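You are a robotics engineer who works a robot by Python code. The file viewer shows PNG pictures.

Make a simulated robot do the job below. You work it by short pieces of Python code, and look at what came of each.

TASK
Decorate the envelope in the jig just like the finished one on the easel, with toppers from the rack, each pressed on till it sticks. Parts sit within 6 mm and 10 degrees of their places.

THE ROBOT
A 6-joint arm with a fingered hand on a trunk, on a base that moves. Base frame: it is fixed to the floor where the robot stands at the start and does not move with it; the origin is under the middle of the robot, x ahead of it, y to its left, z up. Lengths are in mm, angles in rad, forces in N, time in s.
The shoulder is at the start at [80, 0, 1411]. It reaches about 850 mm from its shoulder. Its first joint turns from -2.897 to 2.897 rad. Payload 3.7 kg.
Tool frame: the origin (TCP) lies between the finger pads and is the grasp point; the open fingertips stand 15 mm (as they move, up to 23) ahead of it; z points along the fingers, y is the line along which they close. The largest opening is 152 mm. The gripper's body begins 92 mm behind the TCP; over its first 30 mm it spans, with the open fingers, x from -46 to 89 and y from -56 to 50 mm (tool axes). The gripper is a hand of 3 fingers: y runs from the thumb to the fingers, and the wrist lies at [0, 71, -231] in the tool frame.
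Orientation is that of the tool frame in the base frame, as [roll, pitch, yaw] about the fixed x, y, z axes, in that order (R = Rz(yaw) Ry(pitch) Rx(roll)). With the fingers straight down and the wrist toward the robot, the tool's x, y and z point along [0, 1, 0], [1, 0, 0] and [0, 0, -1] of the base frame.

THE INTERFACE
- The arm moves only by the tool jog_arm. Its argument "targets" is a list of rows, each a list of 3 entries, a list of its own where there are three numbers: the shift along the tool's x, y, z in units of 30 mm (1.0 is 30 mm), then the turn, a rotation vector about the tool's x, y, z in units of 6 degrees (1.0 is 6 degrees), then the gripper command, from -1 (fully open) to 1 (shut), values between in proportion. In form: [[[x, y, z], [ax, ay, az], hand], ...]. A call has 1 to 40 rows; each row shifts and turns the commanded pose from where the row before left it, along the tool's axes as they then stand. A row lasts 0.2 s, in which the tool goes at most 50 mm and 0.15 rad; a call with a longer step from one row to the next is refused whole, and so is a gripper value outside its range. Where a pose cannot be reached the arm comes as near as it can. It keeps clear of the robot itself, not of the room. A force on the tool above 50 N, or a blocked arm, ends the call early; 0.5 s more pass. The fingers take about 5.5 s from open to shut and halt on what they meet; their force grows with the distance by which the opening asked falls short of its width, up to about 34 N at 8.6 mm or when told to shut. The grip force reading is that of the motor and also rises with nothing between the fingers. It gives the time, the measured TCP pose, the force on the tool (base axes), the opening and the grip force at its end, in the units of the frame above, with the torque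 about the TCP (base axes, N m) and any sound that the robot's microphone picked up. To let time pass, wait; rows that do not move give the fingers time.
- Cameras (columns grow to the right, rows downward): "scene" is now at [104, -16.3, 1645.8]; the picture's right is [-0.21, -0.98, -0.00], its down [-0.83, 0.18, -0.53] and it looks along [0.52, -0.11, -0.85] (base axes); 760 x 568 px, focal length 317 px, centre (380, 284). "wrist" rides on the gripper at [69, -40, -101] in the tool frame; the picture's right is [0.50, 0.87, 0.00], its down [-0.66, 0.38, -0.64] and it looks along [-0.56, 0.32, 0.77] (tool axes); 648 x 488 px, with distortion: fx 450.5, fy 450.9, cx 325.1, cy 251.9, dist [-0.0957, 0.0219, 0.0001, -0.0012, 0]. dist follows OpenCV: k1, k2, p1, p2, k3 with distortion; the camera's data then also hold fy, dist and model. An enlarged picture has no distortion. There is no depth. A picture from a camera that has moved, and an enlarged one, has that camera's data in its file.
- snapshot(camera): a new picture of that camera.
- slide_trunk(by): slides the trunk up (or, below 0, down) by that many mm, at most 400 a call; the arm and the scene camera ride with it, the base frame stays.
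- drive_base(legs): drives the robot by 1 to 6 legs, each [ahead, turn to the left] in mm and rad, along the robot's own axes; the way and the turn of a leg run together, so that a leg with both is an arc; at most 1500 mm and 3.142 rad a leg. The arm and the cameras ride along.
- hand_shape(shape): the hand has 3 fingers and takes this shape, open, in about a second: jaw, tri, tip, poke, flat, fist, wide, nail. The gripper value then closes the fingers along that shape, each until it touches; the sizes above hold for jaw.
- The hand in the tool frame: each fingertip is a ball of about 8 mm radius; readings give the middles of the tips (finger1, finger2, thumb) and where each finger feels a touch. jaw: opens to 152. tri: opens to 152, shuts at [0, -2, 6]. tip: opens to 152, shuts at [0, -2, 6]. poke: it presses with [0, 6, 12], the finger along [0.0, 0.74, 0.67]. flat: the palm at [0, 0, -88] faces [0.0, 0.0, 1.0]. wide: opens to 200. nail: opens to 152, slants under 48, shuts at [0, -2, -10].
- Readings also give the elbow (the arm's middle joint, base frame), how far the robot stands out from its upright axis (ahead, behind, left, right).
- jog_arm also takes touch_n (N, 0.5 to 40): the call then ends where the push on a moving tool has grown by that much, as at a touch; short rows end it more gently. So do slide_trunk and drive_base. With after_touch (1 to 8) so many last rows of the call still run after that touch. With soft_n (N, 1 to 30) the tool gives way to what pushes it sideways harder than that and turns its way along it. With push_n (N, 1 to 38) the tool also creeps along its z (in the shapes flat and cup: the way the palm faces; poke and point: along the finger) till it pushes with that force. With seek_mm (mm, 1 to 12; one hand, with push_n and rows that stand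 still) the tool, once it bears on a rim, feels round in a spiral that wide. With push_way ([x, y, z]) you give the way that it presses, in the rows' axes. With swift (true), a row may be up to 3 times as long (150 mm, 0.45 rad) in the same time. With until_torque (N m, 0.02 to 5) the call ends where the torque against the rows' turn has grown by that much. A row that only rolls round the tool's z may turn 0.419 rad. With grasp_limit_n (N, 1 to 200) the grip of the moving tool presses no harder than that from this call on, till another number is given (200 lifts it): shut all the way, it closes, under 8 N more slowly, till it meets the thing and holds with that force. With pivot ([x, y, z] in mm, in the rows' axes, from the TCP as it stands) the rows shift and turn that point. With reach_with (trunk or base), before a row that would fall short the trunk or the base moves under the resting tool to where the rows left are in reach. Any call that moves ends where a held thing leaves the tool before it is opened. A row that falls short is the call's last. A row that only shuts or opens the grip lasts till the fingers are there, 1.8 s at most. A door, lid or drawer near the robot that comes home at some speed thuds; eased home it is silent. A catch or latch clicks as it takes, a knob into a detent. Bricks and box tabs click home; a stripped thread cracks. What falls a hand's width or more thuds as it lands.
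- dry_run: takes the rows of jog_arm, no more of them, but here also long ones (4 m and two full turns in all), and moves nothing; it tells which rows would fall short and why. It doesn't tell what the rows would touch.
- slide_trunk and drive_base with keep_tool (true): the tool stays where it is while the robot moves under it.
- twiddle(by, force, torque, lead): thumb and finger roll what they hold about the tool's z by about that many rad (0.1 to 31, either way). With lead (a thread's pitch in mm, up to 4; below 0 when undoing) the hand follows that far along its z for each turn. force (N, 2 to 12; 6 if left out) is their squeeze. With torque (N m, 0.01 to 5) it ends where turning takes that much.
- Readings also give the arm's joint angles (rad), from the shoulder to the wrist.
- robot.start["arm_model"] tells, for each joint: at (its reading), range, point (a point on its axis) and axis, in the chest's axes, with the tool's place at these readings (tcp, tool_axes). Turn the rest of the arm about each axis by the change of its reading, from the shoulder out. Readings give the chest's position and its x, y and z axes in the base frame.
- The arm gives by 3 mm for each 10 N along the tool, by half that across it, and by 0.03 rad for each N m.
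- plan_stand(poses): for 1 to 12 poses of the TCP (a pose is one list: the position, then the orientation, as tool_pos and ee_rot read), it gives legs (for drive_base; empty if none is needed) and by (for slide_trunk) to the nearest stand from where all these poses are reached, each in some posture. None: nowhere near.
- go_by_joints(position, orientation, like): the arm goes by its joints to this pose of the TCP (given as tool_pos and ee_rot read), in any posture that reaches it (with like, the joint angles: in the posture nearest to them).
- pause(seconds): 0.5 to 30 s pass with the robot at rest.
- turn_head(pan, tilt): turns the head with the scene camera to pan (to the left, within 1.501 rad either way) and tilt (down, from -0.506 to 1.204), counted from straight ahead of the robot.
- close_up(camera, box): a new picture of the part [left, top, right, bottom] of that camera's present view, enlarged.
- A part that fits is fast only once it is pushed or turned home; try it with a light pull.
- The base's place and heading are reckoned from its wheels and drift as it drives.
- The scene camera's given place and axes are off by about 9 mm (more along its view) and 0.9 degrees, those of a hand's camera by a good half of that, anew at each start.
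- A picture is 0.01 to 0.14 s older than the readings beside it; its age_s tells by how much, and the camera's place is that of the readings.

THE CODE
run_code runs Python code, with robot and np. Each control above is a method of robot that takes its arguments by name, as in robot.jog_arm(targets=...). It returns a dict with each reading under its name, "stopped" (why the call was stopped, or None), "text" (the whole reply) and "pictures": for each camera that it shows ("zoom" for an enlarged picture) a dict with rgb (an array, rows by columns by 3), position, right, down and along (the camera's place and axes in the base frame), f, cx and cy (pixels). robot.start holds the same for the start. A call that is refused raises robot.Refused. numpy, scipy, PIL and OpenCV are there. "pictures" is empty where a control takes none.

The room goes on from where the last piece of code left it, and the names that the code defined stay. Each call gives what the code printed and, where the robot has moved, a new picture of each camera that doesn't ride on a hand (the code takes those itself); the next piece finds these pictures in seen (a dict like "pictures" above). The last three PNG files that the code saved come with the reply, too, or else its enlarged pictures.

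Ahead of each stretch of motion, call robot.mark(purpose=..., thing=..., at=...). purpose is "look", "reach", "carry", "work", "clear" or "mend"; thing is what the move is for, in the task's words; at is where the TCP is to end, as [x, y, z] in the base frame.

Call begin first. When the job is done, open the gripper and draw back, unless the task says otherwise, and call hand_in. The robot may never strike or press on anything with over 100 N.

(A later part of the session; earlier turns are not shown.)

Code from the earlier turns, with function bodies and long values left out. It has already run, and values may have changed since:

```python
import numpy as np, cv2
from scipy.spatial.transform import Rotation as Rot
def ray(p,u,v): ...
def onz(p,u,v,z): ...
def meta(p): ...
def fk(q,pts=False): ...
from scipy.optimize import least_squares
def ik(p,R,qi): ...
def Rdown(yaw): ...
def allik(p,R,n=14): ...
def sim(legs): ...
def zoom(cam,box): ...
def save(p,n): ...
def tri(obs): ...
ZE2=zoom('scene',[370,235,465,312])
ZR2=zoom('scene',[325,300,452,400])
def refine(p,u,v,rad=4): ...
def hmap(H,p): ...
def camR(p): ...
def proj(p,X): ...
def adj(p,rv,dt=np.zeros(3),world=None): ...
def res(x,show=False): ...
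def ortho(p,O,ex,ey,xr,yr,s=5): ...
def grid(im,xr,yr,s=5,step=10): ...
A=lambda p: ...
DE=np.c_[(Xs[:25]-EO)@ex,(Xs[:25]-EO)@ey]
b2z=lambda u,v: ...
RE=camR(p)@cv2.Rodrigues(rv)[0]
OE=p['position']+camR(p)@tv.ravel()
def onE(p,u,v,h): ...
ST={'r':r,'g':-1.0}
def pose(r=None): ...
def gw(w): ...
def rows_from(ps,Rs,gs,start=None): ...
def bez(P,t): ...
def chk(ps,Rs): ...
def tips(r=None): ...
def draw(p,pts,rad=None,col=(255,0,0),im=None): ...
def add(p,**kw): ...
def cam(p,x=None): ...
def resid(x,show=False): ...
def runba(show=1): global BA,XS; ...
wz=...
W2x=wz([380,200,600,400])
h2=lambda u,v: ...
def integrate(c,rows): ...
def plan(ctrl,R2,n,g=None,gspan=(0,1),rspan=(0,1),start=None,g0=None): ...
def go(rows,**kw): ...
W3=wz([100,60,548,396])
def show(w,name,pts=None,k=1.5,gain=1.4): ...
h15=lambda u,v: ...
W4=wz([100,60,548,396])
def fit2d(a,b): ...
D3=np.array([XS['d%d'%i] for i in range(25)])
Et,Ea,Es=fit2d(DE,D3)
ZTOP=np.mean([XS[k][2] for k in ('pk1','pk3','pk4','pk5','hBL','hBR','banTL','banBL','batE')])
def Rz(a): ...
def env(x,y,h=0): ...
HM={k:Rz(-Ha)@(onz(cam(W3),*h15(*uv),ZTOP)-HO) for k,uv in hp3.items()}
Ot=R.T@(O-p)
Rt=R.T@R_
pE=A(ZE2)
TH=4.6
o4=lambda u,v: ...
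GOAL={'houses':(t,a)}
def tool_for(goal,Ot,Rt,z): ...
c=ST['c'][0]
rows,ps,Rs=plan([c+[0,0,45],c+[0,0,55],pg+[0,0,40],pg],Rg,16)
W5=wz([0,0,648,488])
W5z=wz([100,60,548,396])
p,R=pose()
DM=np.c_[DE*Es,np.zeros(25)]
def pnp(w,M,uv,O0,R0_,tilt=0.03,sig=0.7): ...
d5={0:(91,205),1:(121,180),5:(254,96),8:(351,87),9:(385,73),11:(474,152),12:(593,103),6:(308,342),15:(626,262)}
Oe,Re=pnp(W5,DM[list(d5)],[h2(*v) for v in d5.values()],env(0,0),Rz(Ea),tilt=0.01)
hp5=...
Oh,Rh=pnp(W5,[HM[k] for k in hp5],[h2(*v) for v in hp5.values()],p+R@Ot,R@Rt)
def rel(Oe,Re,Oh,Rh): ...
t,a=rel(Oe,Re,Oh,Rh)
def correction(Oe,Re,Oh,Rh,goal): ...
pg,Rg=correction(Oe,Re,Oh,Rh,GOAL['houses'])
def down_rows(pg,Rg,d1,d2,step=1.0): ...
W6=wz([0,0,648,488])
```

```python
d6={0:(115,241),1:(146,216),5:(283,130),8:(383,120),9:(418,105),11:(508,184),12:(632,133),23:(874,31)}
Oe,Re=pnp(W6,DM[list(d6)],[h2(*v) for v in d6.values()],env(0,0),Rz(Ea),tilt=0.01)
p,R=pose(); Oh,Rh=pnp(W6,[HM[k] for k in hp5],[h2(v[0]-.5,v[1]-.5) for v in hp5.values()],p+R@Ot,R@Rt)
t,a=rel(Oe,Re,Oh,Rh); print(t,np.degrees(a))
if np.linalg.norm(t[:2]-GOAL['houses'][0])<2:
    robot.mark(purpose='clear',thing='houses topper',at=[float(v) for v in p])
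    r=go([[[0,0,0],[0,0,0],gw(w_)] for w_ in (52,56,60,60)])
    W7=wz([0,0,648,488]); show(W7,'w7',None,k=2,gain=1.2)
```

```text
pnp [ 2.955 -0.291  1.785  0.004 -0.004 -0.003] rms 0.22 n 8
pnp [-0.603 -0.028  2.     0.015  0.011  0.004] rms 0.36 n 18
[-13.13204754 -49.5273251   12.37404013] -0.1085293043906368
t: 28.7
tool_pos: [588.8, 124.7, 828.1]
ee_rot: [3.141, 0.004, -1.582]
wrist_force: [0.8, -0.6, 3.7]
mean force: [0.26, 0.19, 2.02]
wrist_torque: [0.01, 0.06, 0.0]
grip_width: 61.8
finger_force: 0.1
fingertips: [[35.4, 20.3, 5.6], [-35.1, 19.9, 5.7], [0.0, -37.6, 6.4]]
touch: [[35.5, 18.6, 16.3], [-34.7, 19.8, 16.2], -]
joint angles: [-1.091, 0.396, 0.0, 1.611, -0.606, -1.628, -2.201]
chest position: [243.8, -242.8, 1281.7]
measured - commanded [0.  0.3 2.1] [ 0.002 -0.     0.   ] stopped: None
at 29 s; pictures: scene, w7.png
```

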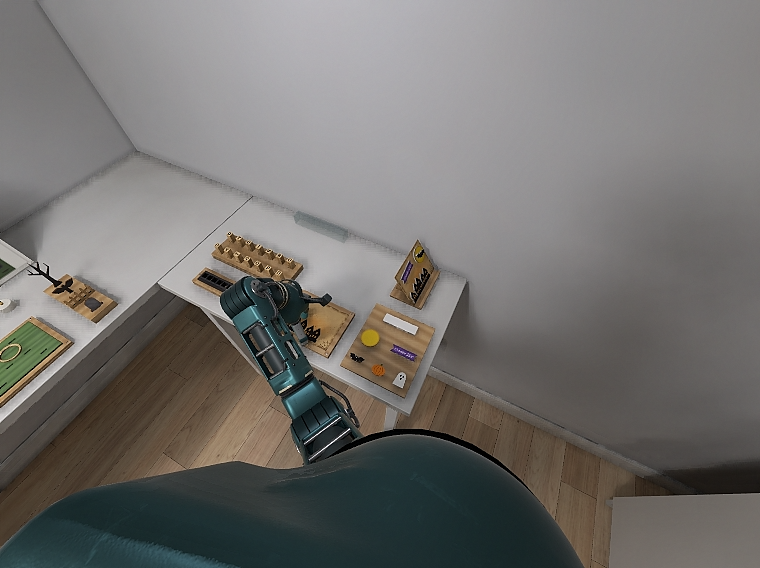

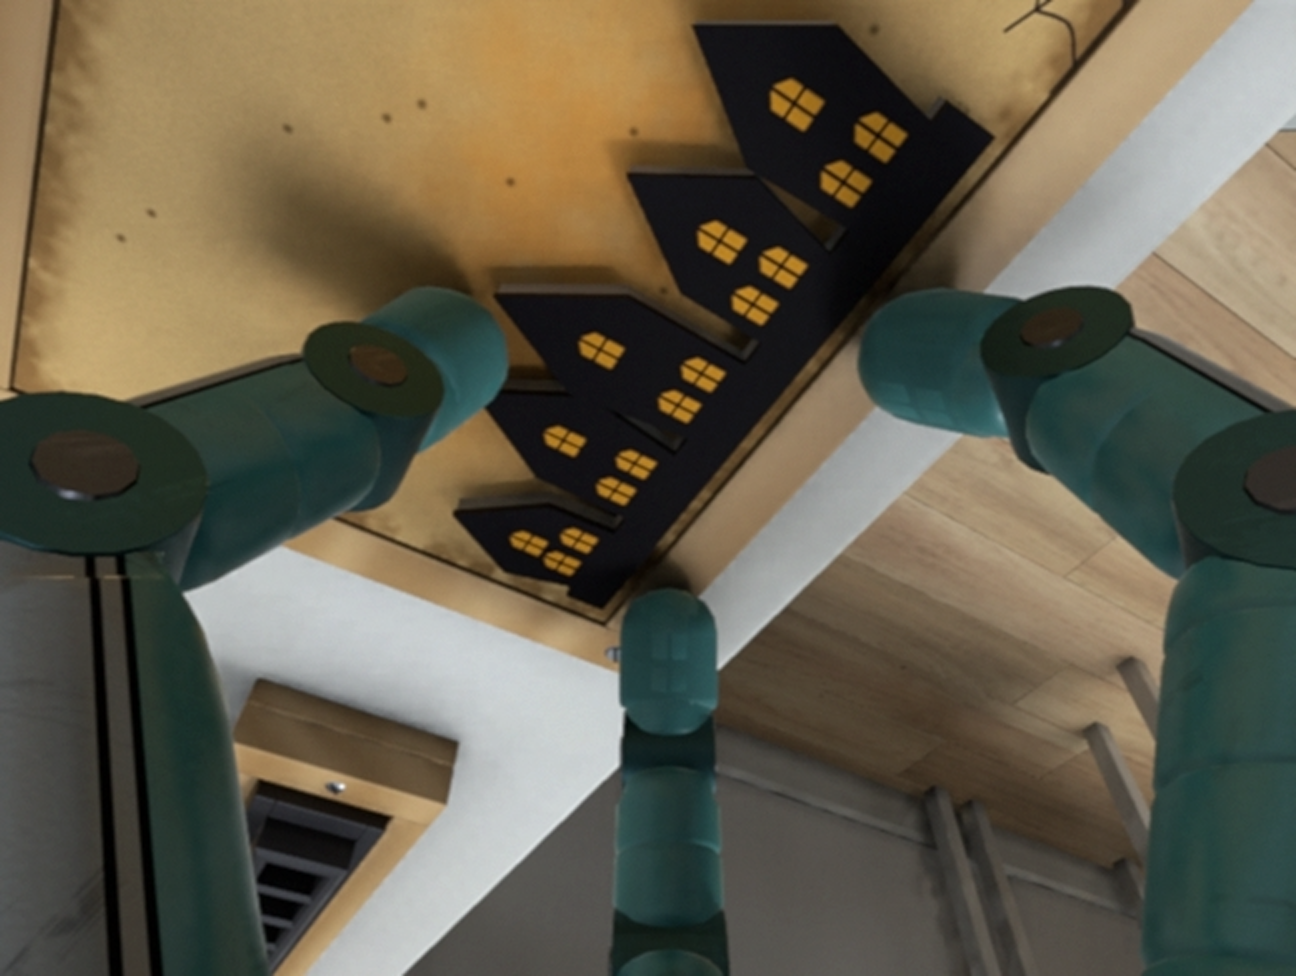

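```python
d7={0:(121,238),1:(152,213),5:(288,128),8:(387,118),9:(421,104),11:(510,182),12:(634,132),23:(873,29),15:(663,291)}
Oe,Re=pnp(W7,DM[list(d7)],[h2(*v) for v in d7.values()],env(0,0),Rz(Ea),tilt=0.01)
hp7=dict(pk4=(627,172),pk3=(493,292),pk1=(453,512),hBL=(601,609),w4=(721,242),w4r=(784,267),w4l=(755,305),w3=(602,350),w3r=(703,374),w3l=(679,405),w2=(565,441),w2r=(636,463),w2l=(616,490),w1=(529,543),w1r=(579,540),w1l=(562,562),w5l=(846,184),hBR=(994,137))
def on_env(w,Oe,Re,uv,h):
    o,d=ray(cam(w),*uv); o=Re.T@(o-Oe); d=Re.T@d; return (o+d*(h-o[2])/d[2])[:2]
for h in (4.6,5.5):
    t,a,s_=fit2d([HM[k] for k in hp7],[on_env(W7,Oe,Re,h2(*v),h) for v in hp7.values()]); print(h,t,np.degrees(a),s_)
print(Oe,ST['c'][0])
```

```text
pnp [ 2.226  0.428  0.387  0.004 -0.001 -0.003] rms 0.19 n 9
4.6 [-12.97812643 -51.27439751] -0.16626501612372957 0.9960643845404638
5.5 [-12.51130232 -50.84145188] -0.1662650161237298 0.9880811108595057
[629.80075    103.11269477 809.27013673] [588.8 124.4 826. ]
at 29 s; pictures: none, as the robot has not moved
```

```python
pp=Oe+Re@np.array([-13-1.3,-51.3+15,0]); pp[2]=830.6
robot.mark(purpose='work',thing='houses topper',at=pp.tolist())
c,Rc=ST['c']
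rows,ps,Rs=plan([c+[0,0,24],pp+[0,0,14],pp+[0,0,3]],Rdown(-1.582),12,g=gw(20),gspan=(0.2,0.8))
print(np.round(ps,1).tolist())
r=go(rows)
r=go([[[0,0,1.2/30],[0,0,0],ST['g']]]*6,touch_n=3)
W8=wz([0,0,648,488]); show(W8,'w8',None,k=1.5,gain=1.2)
```

```text
[[588.8, 124.4, 828.9], [589.0, 124.2, 832.7], [589.2, 123.8, 836.6], [589.7, 123.1, 839.9], [590.4, 122.1, 842.1], [591.2, 121.0, 842.9], [592.0, 119.9, 842.5], [592.6, 118.9, 841.1], [593.1, 118.2, 839.1], [593.4, 117.8, 836.9], [593.5, 117.6, 835.0], [593.6, 117.6, 833.6]]
t: 31.5
tool_pos: [592.8, 118.5, 834.3]
ee_rot: [3.141, 0.002, -1.584]
wrist_force: [-0.4, 0.0, 0.3]
wrist_torque: [-0.03, -0.01, 0.0]
grip_width: 20.6
finger_force: 0.0
fingertips: [[16.1, 9.5, 5.7], [-15.6, 9.2, 6.0], [0.1, -18.0, 5.9]]
joint angles: [-1.073, 0.391, 0.0, 1.644, -0.602, -1.644, -2.229]
chest position: [244.0, -242.4, 1281.6]
measured - commanded [-0.8  0.9  0.7] [ 0.002  0.001 -0.002] stopped: None
t: 33.2
tool_pos: [594.3, 119.8, 831.9]
ee_rot: [3.141, 0.002, -1.582]
wrist_force: [0.2, -0.1, 1.1]
wrist_torque: [-0.01, 0.02, -0.02]
grip_width: 21.1
finger_force: 0.0
fingertips: [[16.1, 9.5, 5.7], [-15.6, 9.2, 6.0], [0.1, -18.0, 5.9]]
touch: [-, -, [1.7, -20.3, 14.7]]
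joint angles: [-1.075, 0.389, 0.0, 1.637, -0.602, -1.635, -2.224]
chest position: [243.9, -242.5, 1281.6]
stopped in row 6: the force on the tool changed by as much as was asked; the commanded pose now lies on the row's line, as far along as the tool got
measured - commanded [0.7 2.2 5.5] [0.002 0.001 0.   ] stopped: stopped in row 6: the force on the tool changed by as much as was asked; the commanded pose now lies on the row's line, as far along as the tool got
at 33 s; pictures: scene, w8.png
```

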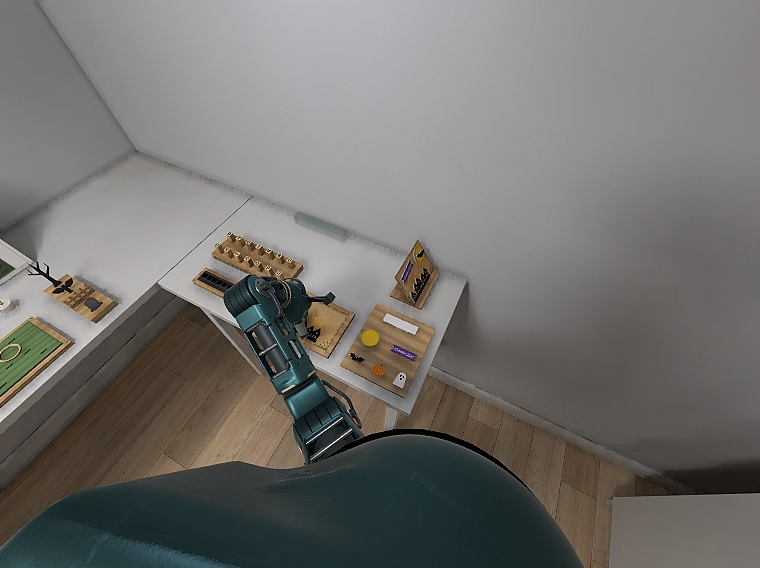

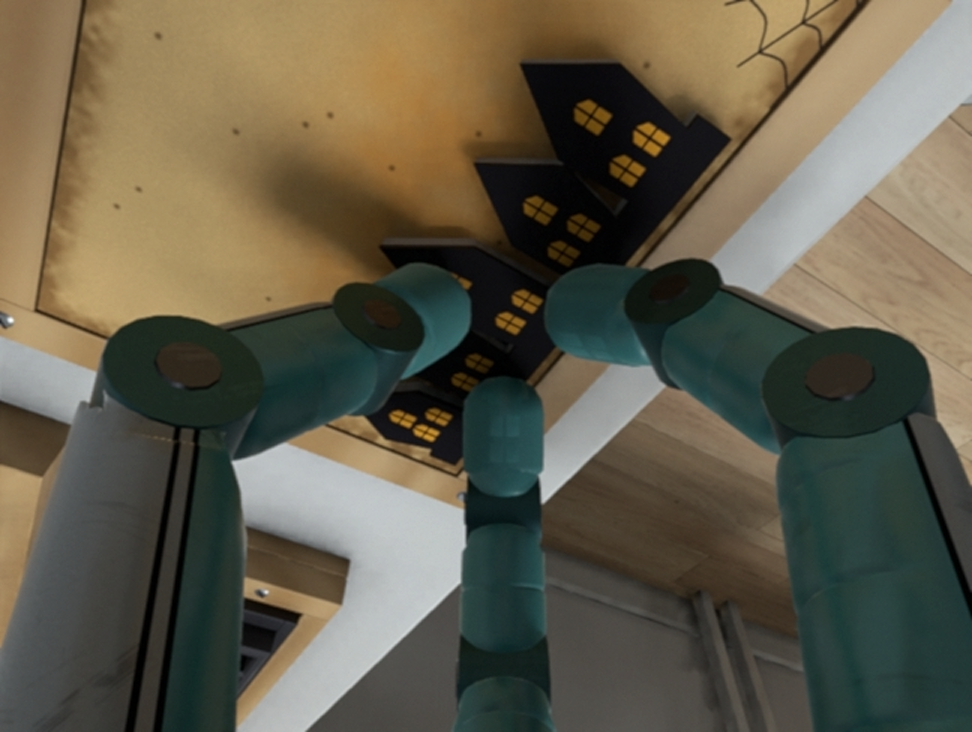

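```python
r=go([[[0,0,0],[0,0,0],ST['g']]]*15,push_n=18)
W9=wz([0,0,648,488]); show(W9,'w9',None,k=1.5,gain=1.2)
```

```text
t: 36.4
tool_pos: [593.9, 119.8, 832.1]
ee_rot: [-3.131, 0.001, -1.58]
wrist_force: [0.1, -3.5, 19.5]
mean force: [-0.22, -1.84, 16.8]
wrist_torque: [-0.09, 0.02, 0.0]
grip_width: 19.5
finger_force: 0.0
fingertips: [[14.5, 8.7, 5.7], [-15.6, 9.2, 6.0], [0.0, -19.2, 6.0]]
touch: [[13.0, 9.9, 15.4], [-12.4, 10.4, 15.9], [2.8, -21.5, 15.6]]
joint angles: [-1.079, 0.393, 0.0, 1.627, -0.611, -1.623, -2.22]
chest position: [242.3, -244.3, 1282.7]
measured - commanded [-0.4  0.   0.2] [-0.001 -0.011  0.002] stopped: None
at 36 s; pictures: scene, w9.png
```

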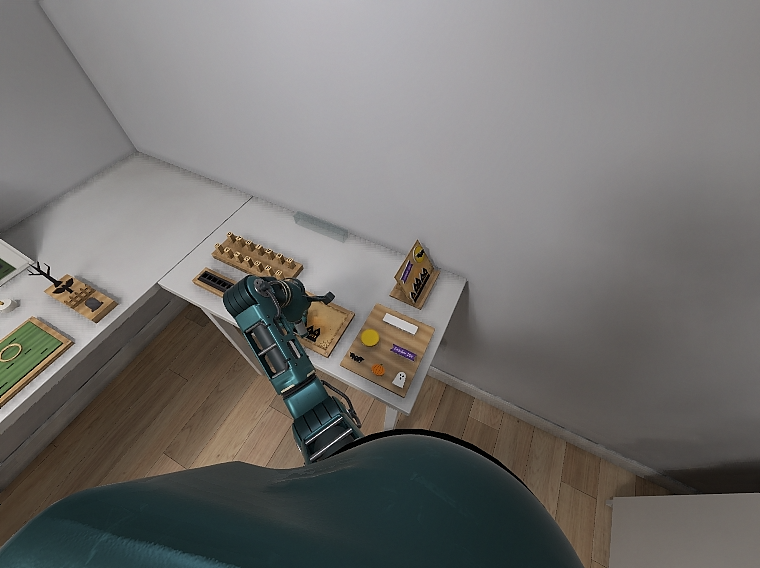

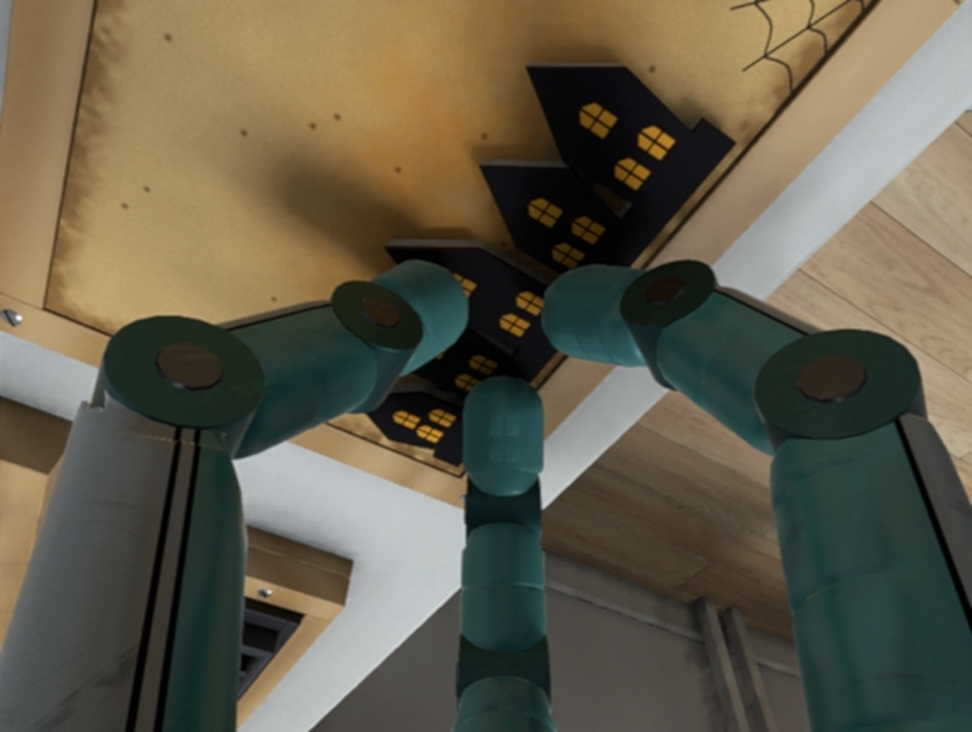

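```python
ST['c']=(np.array([594.0,119.3,825.0]),Rdown(-1.582))
c=ST['c'][0]; pg=np.array([587.5,124.6,834.5])
robot.mark(purpose='work',thing='houses topper',at=[587.5,124.6,828.5])
rows,ps,Rs=plan([c+[0,0,20],pg+[0,0,8],pg],Rdown(-1.582),11,g=gw(62),gspan=(0.3,0.95))
r=go(rows)
W10=wz([0,0,648,488]); show(W10,'w10',None,k=1.5,gain=1.2)
```

```text
t: 39.0
tool_pos: [587.7, 124.6, 832.3]
ee_rot: [3.14, -0.003, -1.579]
wrist_force: [-0.7, 0.3, 0.0]
wrist_torque: [0.0, 0.02, -0.04]
grip_width: 60.3
finger_force: 0.1
fingertips: [[34.6, 20.4, 5.9], [-33.7, 19.8, 6.3], [0.1, -38.7, 6.8]]
joint angles: [-1.094, 0.398, 0.0, 1.627, -0.611, -1.646, -2.213]
chest position: [245.1, -241.6, 1281.3]
measured - commanded [ 0.2  0.  -2.2] [-0.003  0.002  0.003] stopped: None
at 39 s; pictures: scene, w10.png
```

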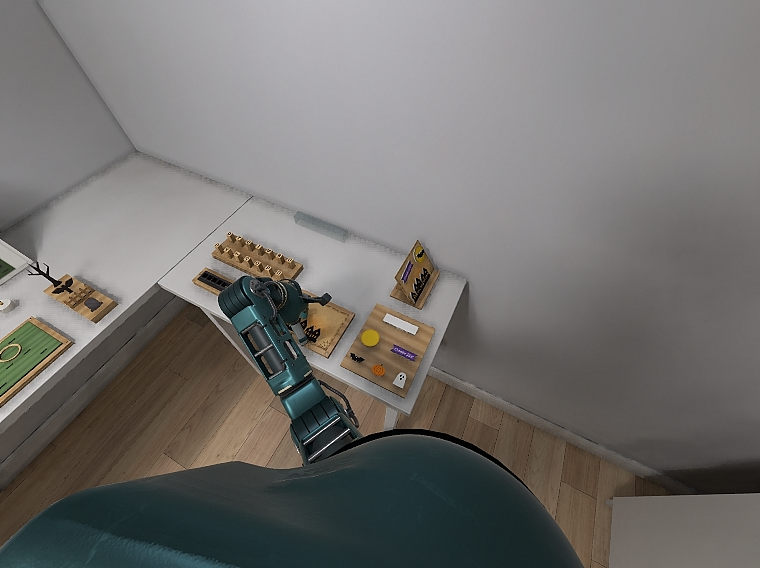

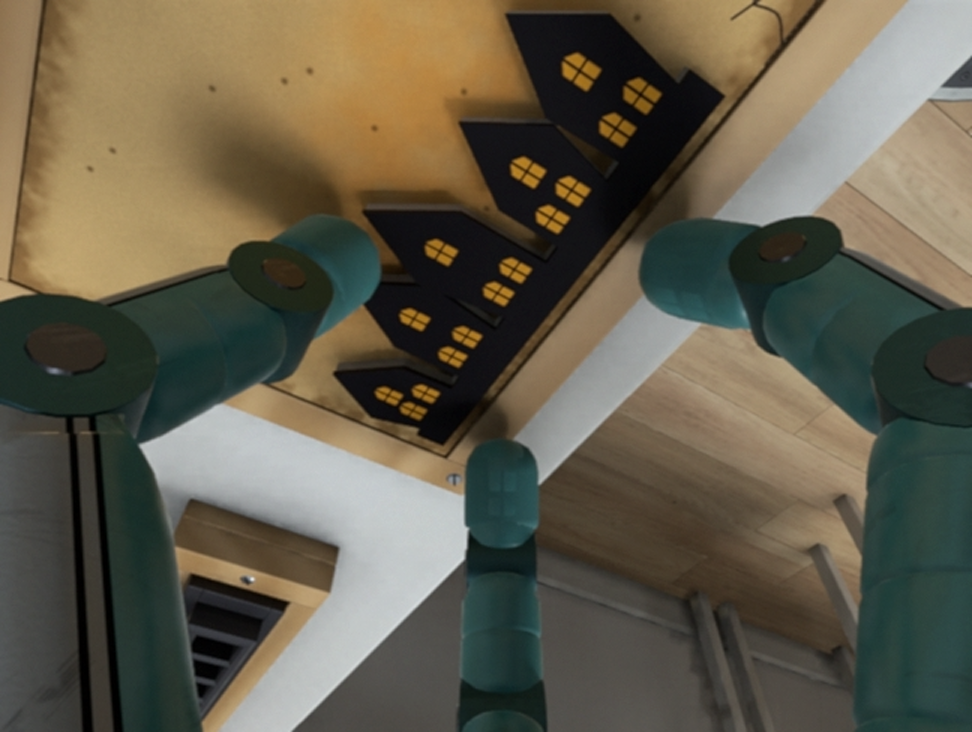

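```python
ST['c']=(ST['c'][0]+[0,0,-2.2],ST['c'][1])
def wrow(d,g=None): return [(ST['c'][1].T@np.array(d,float)/30).tolist(),[0,0,0],ST['g'] if g is None else g]
r=go([wrow([0,0,-2.2]),wrow([0,0,-2.0])]+[wrow([0,0,0],gw(40))]*4)
Wa=wz([0,0,648,488])
r=go([wrow([-0.7,0,0.7])]*3+[wrow([0,0,0])]*3)
Wb=wz([0,0,648,488]); show(Wa,'wa',None,k=1.5,gain=1.2); show(Wb,'wb',None,k=1.5,gain=1.2)
```

```text
t: 41.2
tool_pos: [587.5, 124.0, 828.5]
ee_rot: [-3.14, 0.0, -1.579]
wrist_force: [0.0, 1.3, 3.0]
mean force: [0.3, 1.26, 2.17]
wrist_torque: [0.07, -0.12, 0.05]
grip_width: 39.9
finger_force: 2.2
fingertips: [[22.4, 13.6, 5.0], [-22.4, 13.2, 4.9], [0.1, -28.5, 6.5]]
touch: [[22.6, 7.7, 14.2], -, [2.1, -27.6, 12.8]]
joint angles: [-1.098, 0.391, 0.0, 1.618, -0.613, -1.632, -2.203]
chest position: [245.1, -241.5, 1281.4]
measured - commanded [ 0.  -0.6  0.4] [-0.    -0.002  0.003] stopped: None
t: 42.2
tool_pos: [585.0, 123.2, 828.5]
ee_rot: [3.141, -0.002, -1.577]
wrist_force: [0.7, 1.5, 0.6]
wrist_torque: [0.03, -0.03, 0.06]
grip_width: 39.4
finger_force: 0.0
fingertips: [[24.0, 14.6, 6.0], [-24.1, 14.1, 5.4], [0.4, -29.2, 7.3]]
touch: [-, -, [1.5, -30.1, 14.7]]
joint angles: [-1.1, 0.393, 0.0, 1.625, -0.613, -1.639, -2.206]
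chest position: [245.1, -241.5, 1281.3]
stopped in row 4: the held thing left the tool; the commanded pose is now the measured one
measured - commanded [-0.4 -1.4 -1.7] [-0.002  0.001  0.005] stopped: stopped in row 4: the held thing left the tool; the commanded pose is now the measured one
at 42 s; pictures: scene, wa.png, wb.png
```

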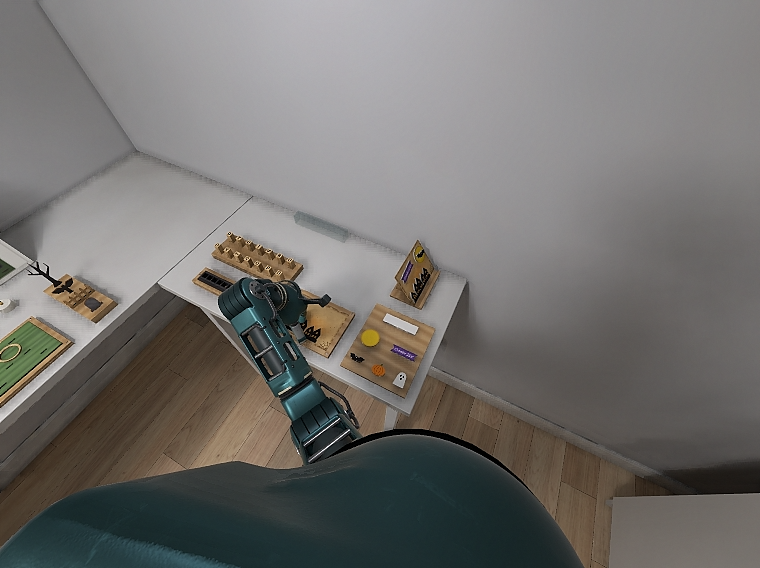

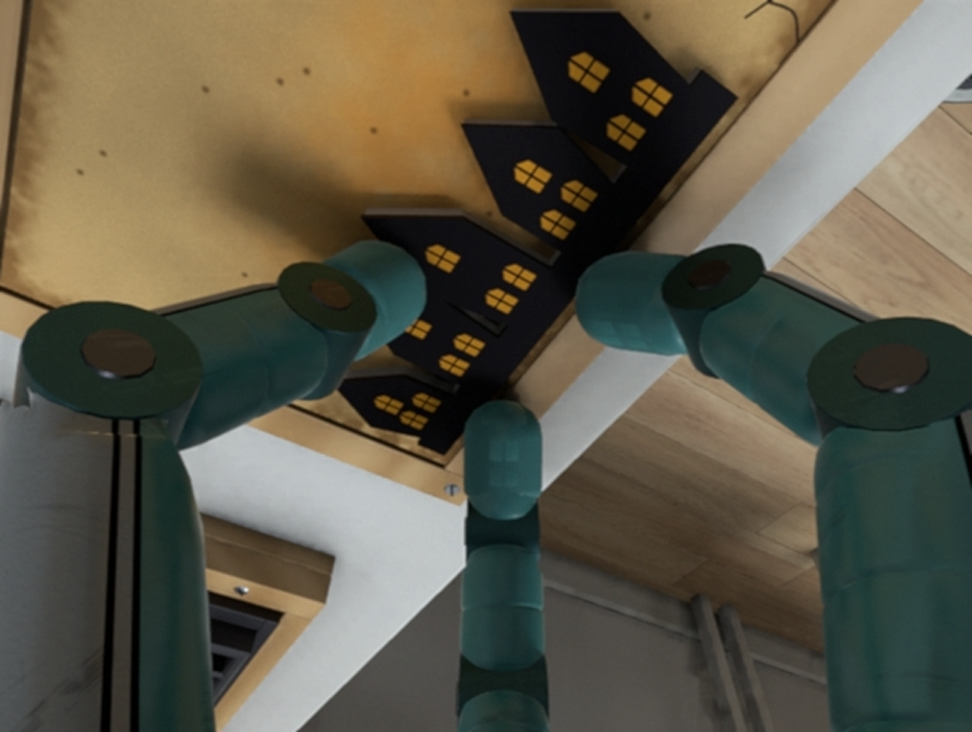

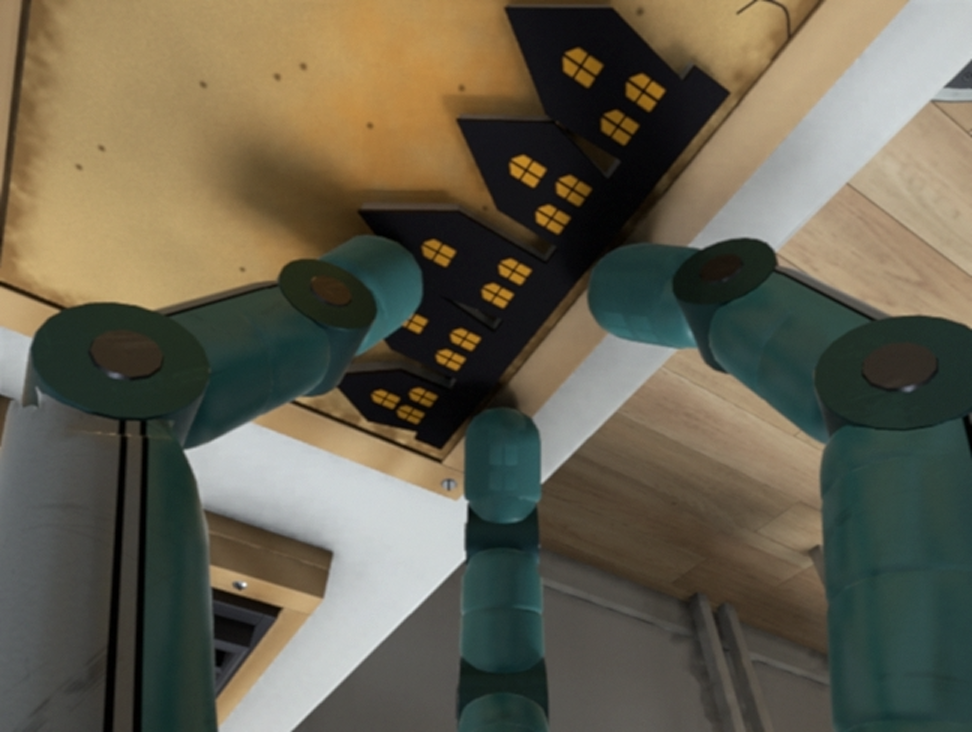

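```python
from scipy import ndimage as ndi
def find_dots(w,sig=1.3,thr=3.0):
    g=cv2.cvtColor(w['rgb'],cv2.COLOR_RGB2GRAY).astype(float)
    a=cv2.GaussianBlur(g,(0,0),sig*0.7); k=int(sig*5)|1
    d=np.min([cv2.morphologyEx(a,cv2.MORPH_CLOSE,se)-a for se in (np.ones((1,k+2),np.uint8),np.ones((k+2,1),np.uint8),np.eye(k,dtype=np.uint8),np.eye(k,dtype=np.uint8)[::-1].copy())],axis=0)
    m=(d==ndi.maximum_filter(d,7))&(d>thr+0.04*a); rgb=cv2.GaussianBlur(w['rgb'],(0,0),3).astype(float)
    m&=(rgb[...,0]>rgb[...,2]*1.35); out=[]
    for v,u in zip(*np.nonzero(m)):
        if 3<u<g.shape[1]-4 and 3<v<g.shape[0]-4:
            q=d[v-3:v+4,u-3:u+4]; q=np.clip(q-0.3*q.max(),0,None); yy,xx=np.mgrid[-3:4,-3:4]; out.append([u+(q*xx).sum()/q.sum(),v+(q*yy).sum()/q.sum()])
    return np.array(out)
def env_pose(w,sig=1.3):
    c=cam(w); pts=find_dots(w,sig); O0=env(0,0,0.6); R0_=Rz(Ea)
    xy=np.array([on_env(w,O0,R0_,uv,0) for uv in pts]); best=(0,None)
    for a in xy:
        for b in DM[:,:2]:
            s=a-b
            if np.linalg.norm(s)>9: continue
            dd=np.linalg.norm(xy[:,None]-s-DM[None,:,:2],axis=2); n=(dd.min(0)<1.3).sum()
            if n>best[0]: best=(n,dd)
    dd=best[1]; ks=np.nonzero(dd.min(0)<1.3)[0]
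    return pnp(w,DM[ks],pts[dd.argmin(0)[ks]],O0,R0_,tilt=0.01)
def windows(w,Oe,Re):
    im=ortho(cam(w),Oe+TH*Re[:,2],Re[:,0],Re[:,1],(-80,80),(-60,60),6).astype(float); out={}
    for k in ('w4','w4r','w4l','w3','w3r','w3l','w2r','w2l','w5l'):
        x,y=HM[k][:2]+[-13,-51.3]; u,v=int((x+80)*6),int((60-y)*6); q=im[v-26:v+27,u-19:u+20,0]; q=np.clip(q-0.4*q.max(),0,None); yy,xx=np.mgrid[-26:27,-19:20]
        out[k]=((u+(q*xx).sum()/q.sum())/6-80,60-(v+(q*yy).sum()/q.sum())/6)
    t,a,s_=fit2d([HM[k] for k in out],list(out.values())); return t.round(2),round(np.degrees(a),2),round(s_,3)
for w in (W7,W10,Wa,Wb):
    Oe,Re=env_pose(w); print(windows(w,Oe,Re))
# moon, banner and bat on the rack
save(np.hstack([grid(ortho(cam(w),[0,0,ZTOP],[0,-1,0],[1,0,0],(20,90),(565,680),8),(20,90),(565,680),8) for w in (W3,W2x,ZR2)]),'or')
```

```text
pnp [ 2.255  0.415 -0.165  0.003 -0.003 -0.004] rms 0.15 n 8
(array([-12.95, -51.19]), np.float64(0.17), np.float64(0.998))
pnp [ 2.949  1.705  1.285  0.003 -0.003 -0.005] rms 0.14 n 8
(array([-12.87, -51.11]), np.float64(0.2), np.float64(0.996))
pnp [ 1.227 -0.209  0.182  0.002 -0.004 -0.004] rms 0.16 n 9
(array([-12.85, -51.01]), np.float64(0.33), np.float64(0.995))
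pnp [ 1.717 -0.838  1.012  0.001 -0.003 -0.004] rms 0.14 n 9
(array([-12.88, -51.08]), np.float64(0.25), np.float64(0.996))
at 42 s; pictures: or.png
```

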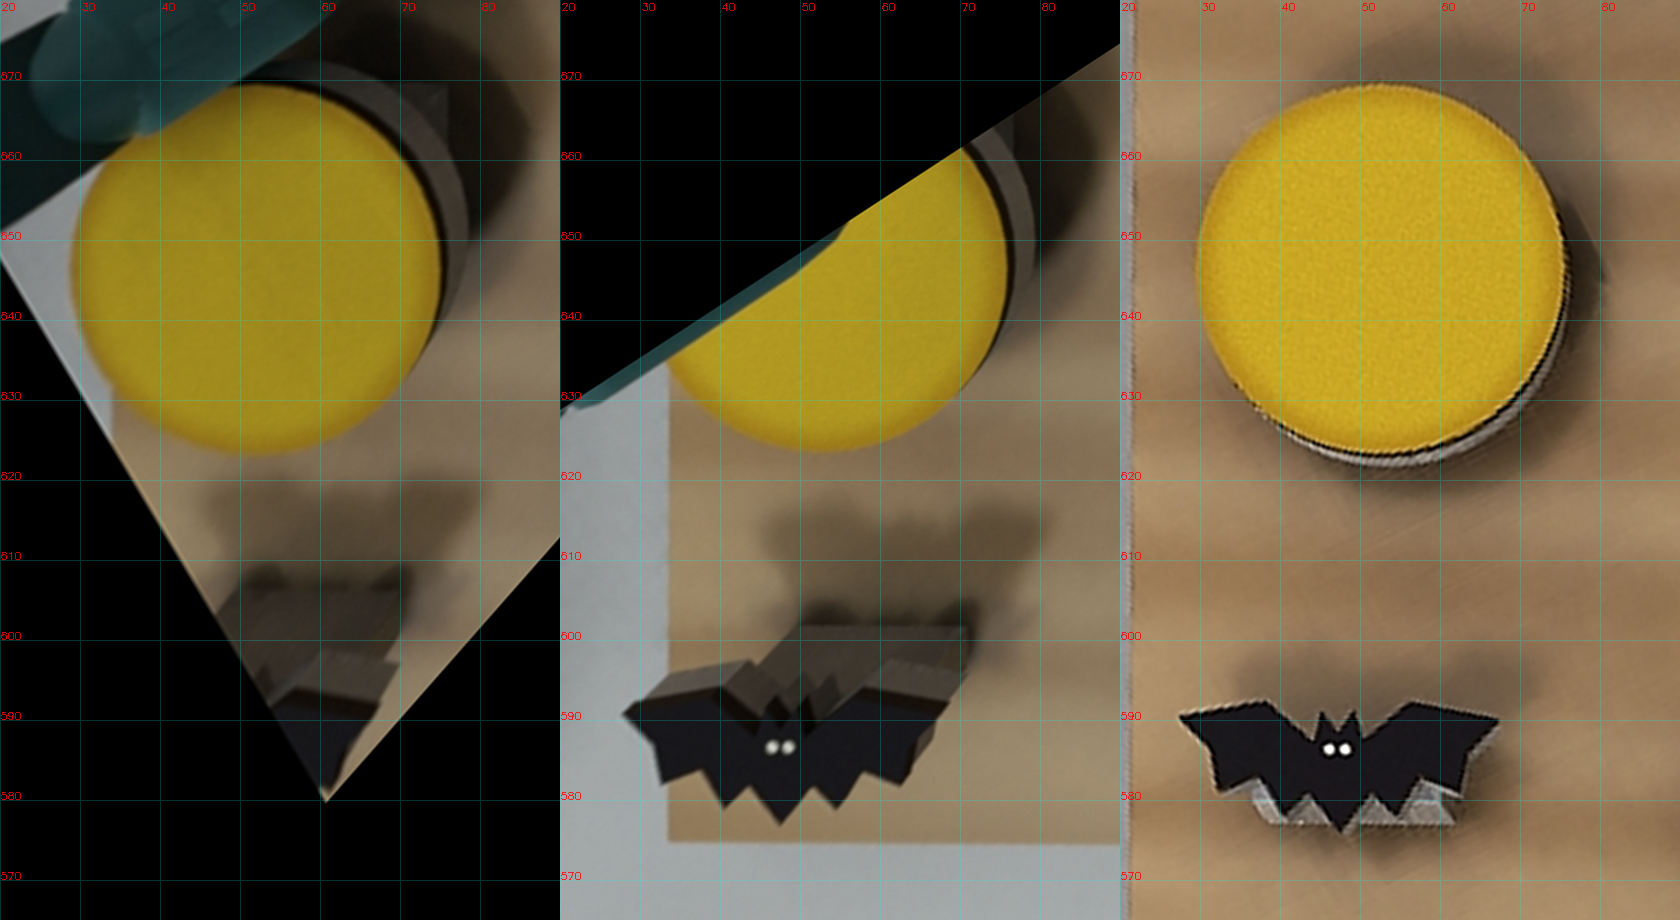

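```python
c=ST['c'][0]; pg=np.array([646.3,-52.3,828.2])
robot.mark(purpose='reach',thing='moon topper',at=pg.tolist())
rows,ps,Rs=plan([c+[0,0,42],pg+[0,0,52],pg+[0,0,25],pg],Rdown(np.radians(269.5)),15,g=gw(60),gspan=(0.05,0.6))
print(np.round(ps,0).tolist()); d=robot.dry_run(targets=rows)['text']; print(d)
if 'fall short: row' not in d:
    r=go(rows)
    W11=wz([100,60,548,396]); show(W11,'w11',np.array([[646.3+23*np.cos(t),-52.3+23*np.sin(t),ZTOP] for t in np.arange(0,6.28,.5)]))
```

```text
[[585.0, 122.0, 834.0], [587.0, 117.0, 840.0], [591.0, 107.0, 848.0], [597.0, 89.0, 855.0], [605.0, 67.0, 861.0], [614.0, 41.0, 864.0], [623.0, 15.0, 865.0], [631.0, -9.0, 863.0], [637.0, -27.0, 860.0], [642.0, -40.0, 854.0], [644.0, -47.0, 848.0], [646.0, -51.0, 842.0], [646.0, -52.0, 836.0], [646.0, -52.0, 831.0], [646.0, -52.0, 828.0]]
every row is in reach
fingertips at the last pose, as now bent (base frame): [[633.0, -75.0, 823.0], [633.0, -27.0, 824.0], [676.0, -51.0, 822.0]]
t: 45.6
tool_pos: [647.0, -51.7, 829.9]
ee_rot: [3.141, -0.001, -1.58]
wrist_force: [-0.1, 0.1, 0.7]
wrist_torque: [0.01, 0.02, 0.01]
grip_width: 59.5
finger_force: 0.1
fingertips: [[33.1, 19.5, 5.9], [-33.2, 19.0, 5.8], [0.2, -37.5, 5.7]]
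joint angles: [-0.658, 0.129, 0.0, 2.019, -0.405, -1.566, -2.604]
chest position: [245.2, -241.6, 1281.3]
measured - commanded [0.7 0.6 1.7] [-0.001  0.001 -0.   ] stopped: None
at 46 s; pictures: scene, w11.png
```

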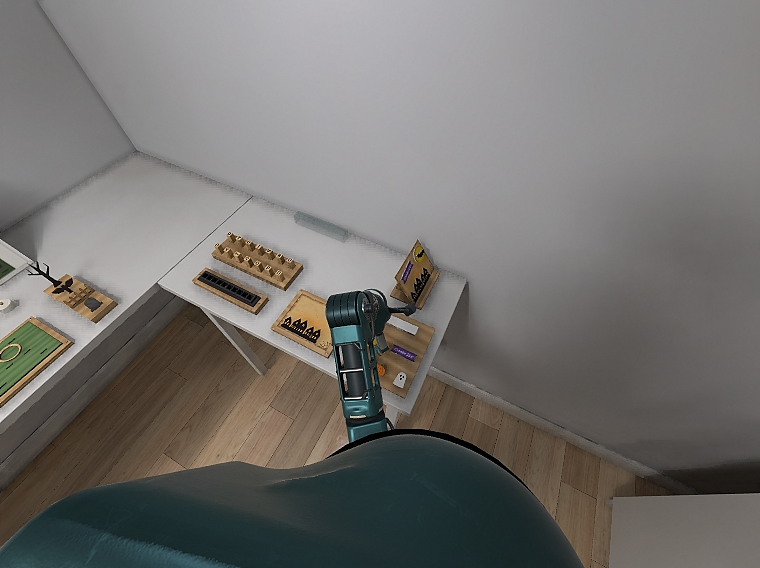

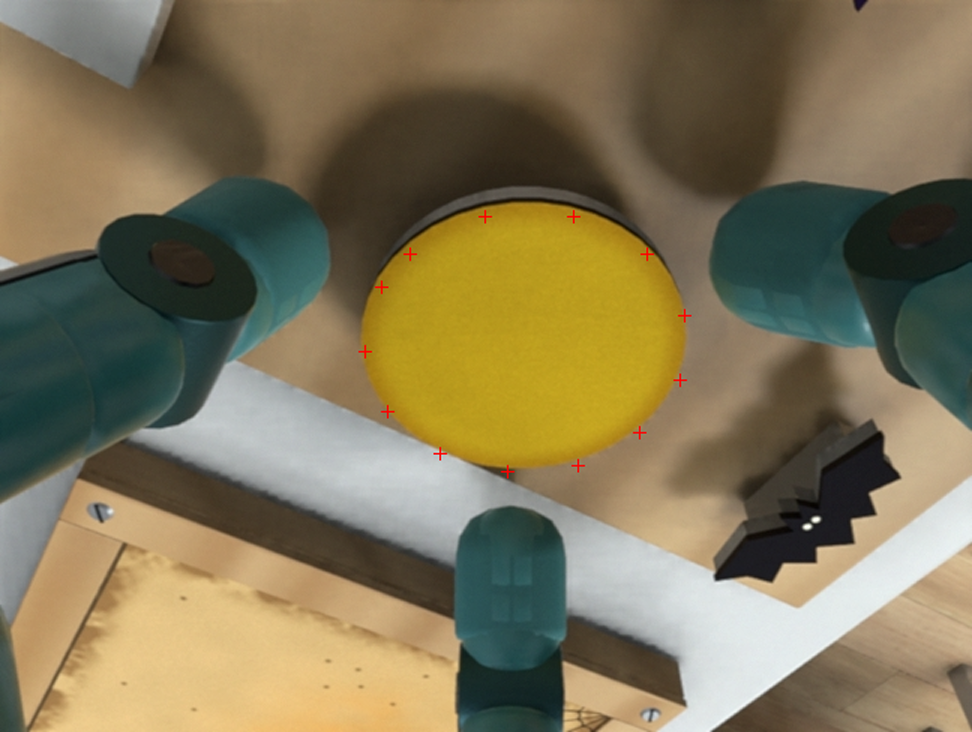

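```python
CT=np.array([69.3,-40,-101.]); a40=np.radians(40)
_al=np.array([-np.sin(a40)*np.cos(np.pi/6),np.sin(a40)*0.5,np.cos(a40)]); _ri=np.array([0.5,np.cos(np.pi/6),0]); CR=np.array([_ri,np.cross(_al,_ri),_al]).T
def fix(w):
    p,R=pose(w['st']); M=R@CR; w.update(position=p+R@CT,right=M[:,0],down=M[:,1],along=M[:,2]); return w
def wz(box):
    w=zoom('wrist',box); w['st']=ST['r']; w['kind']='w'; return fix(w)
def moon_fit(w,O0,R0_=np.eye(3),rad=23.1,fixz=False):
    hsv=cv2.cvtColor(cv2.GaussianBlur(w['rgb'],(0,0),0.7),cv2.COLOR_RGB2HSV); c=cam(w)
    m=((hsv[...,0]>=19)&(hsv[...,0]<=32)&(hsv[...,1]>170)&(hsv[...,2]>55)).astype(np.uint8)
    m=cv2.morphologyEx(m,cv2.MORPH_OPEN,np.ones((3,3),np.uint8))
    cs=max(cv2.findContours(m,cv2.RETR_EXTERNAL,cv2.CHAIN_APPROX_NONE)[0],key=cv2.contourArea)[::3,0].astype(float)
    o=c['position']; D=np.array([ray(c,*uv)[1] for uv in cs])@R0_; o=R0_.T@(o-O0)
    def f(x):
        X=o+D*((x[2]-o[2])/D[:,2])[:,None]; return np.r_[np.linalg.norm(X[:,:2]-x[:2],axis=1)-rad+0.1,x[2]*(100 if fixz else 0.01)]
    s=least_squares(f,np.zeros(3),loss='soft_l1',f_scale=0.5); s=least_squares(f,s.x,loss='cauchy',f_scale=0.15)
    print('moon inliers',(abs(s.fun)<0.3).mean().round(2)); return O0+R0_@s.x
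Om=moon_fit(fix(W11),np.array([646.3,-52.3,ZTOP])); p,R=pose(); mt=R.T@(Om-p); print(Om,mt)
```

```text
moon inliers 0.96
[647.71839746 -51.74314678 818.89869724] [ 0.02553183 -0.72528399 11.00090588]
at 46 s; pictures: none, as the robot has not moved
```

```python
r=go([wrow([0.4,0,-2.4],gw(56)),wrow([0,0,0],gw(52))]+[wrow([0,0,0],gw(34))]*3,grasp_limit_n=5)
W12=wz([100,60,548,396]); show(W12,'w12')
Om=moon_fit(W12,Om); p,R=pose(); mt=R.T@(Om-p); print(Om,mt)
ZE2['kind']='s'
class _P: pass
_cam=cam
cam=lambda w,x=None: pE
mE=moon_fit(ZE2,OE+RE@np.array([43,25.5,TH]),RE,rad=23.0,fixz=True); cam=_cam
print(RE.T@(mE-OE))
```

```text
t: 47.0
tool_pos: [647.6, -50.2, 826.4]
ee_rot: [3.141, -0.001, -1.58]
wrist_force: [1.0, 0.8, -0.3]
mean force: [0.06, -0.17, 0.32]
wrist_torque: [-0.03, 0.0, -0.01]
grip_width: 47.8
finger_force: 5.1
fingertips: [[24.7, 15.1, 4.5], [-24.2, 13.8, 4.9], [-0.6, -31.4, 5.6]]
touch: [[19.0, 11.7, 5.3], [-17.7, 11.5, 4.8], [-0.9, -24.5, 4.8]]
joint angles: [-0.658, 0.124, 0.0, 2.012, -0.407, -1.553, -2.599]
chest position: [245.1, -241.8, 1281.3]
measured - commanded [0.9 2.1 0.6] [-0.001  0.001 -0.   ] stopped: None
moon inliers 0.74
[648.99964571 -48.40826621 819.48165449] [-1.81145704 -1.387195    6.9157166 ]
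moon inliers 0.46
[43.39904352 25.52476802  4.60000761]
at 47 s; pictures: scene, w12.png
```

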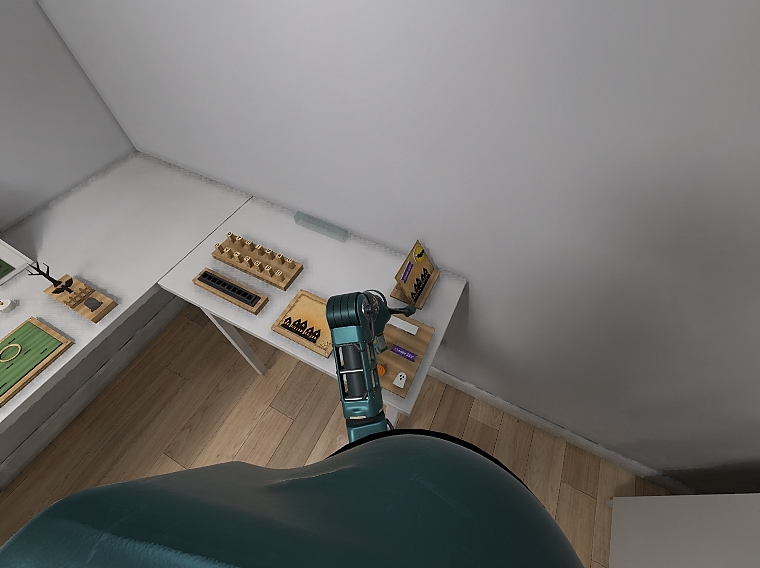

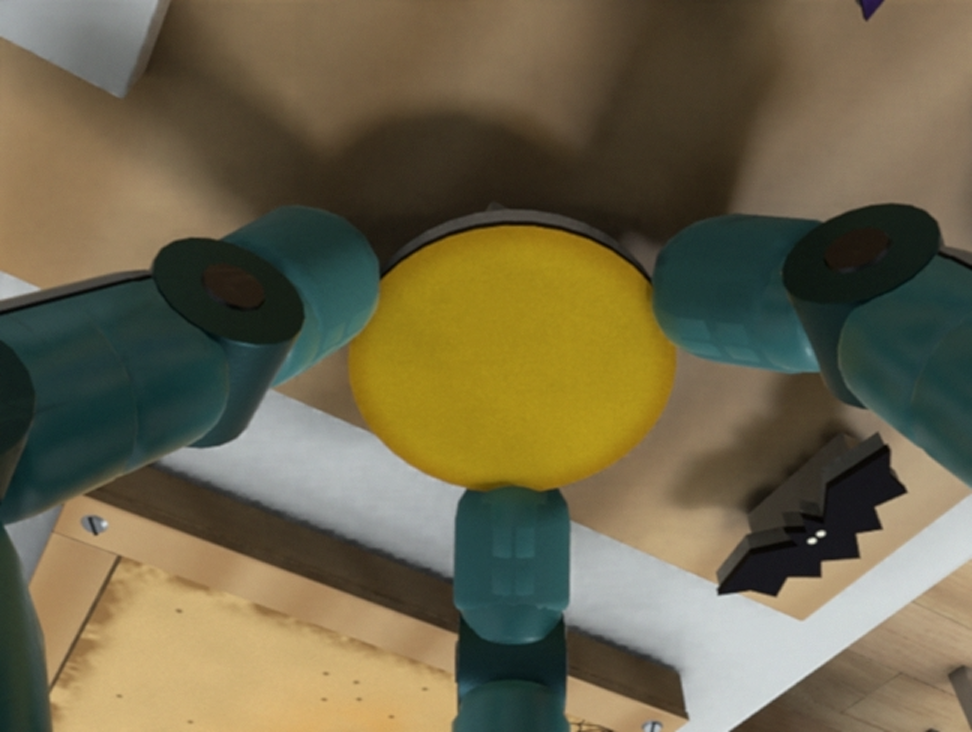

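```python
GOAL['moon']=(np.array([43.4,25.5]),0.0)
Et=Et+[2.0,0.3]; Ea=Ea-0.004; ZENV=809.4
bias=np.array([0.3,1.0,0.6])
pg=env(*GOAL['moon'][0])-ST['c'][1]@mt-bias; pg[2]=835
robot.mark(purpose='carry',thing='moon topper',at=[pg[0],pg[1],828.])
c=ST['c'][0]
rows,ps,Rs=plan([c+[0,0,32],c+[0,0,36],pg+[0,0,28],pg],ST['c'][1],11)
r=go(rows)
W13=wz([0,0,648,488]); W13z=wz([100,60,548,396]); show(W13,'w13',None,k=1.5,gain=1.2)
Oe,Re=env_pose(W13); p,R=pose(); Om=moon_fit(W13z,p+R@mt); print(R.T@(Om-p),Re.T@(Om-Oe))
```

```text
t: 49.5
tool_pos: [653.0, 58.3, 836.5]
ee_rot: [3.141, -0.002, -1.58]
wrist_force: [-0.4, 1.6, -0.1]
wrist_torque: [0.02, 0.04, -0.01]
grip_width: 47.7
finger_force: 4.7
fingertips: [[24.7, 15.1, 4.5], [-24.2, 13.8, 4.9], [-0.6, -31.4, 5.6]]
touch: [[20.5, 10.6, 5.8], [-17.8, 9.9, 5.4], [0.1, -23.6, 4.5]]
joint angles: [-0.867, 0.353, 0.0, 1.716, -0.515, -1.576, -2.407]
chest position: [245.1, -241.6, 1281.3]
measured - commanded [-0.2  1.9  1.5] [-0.002  0.001 -0.   ] stopped: None
pnp [-0.293  0.551 -1.385  0.003 -0.004 -0.002] rms 0.13 n 8
moon inliers 0.74
[-1.41299237 -1.58625276  6.15622364] [43.58999117 25.73897814 21.74579303]
at 50 s; pictures: scene, w13.png
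```

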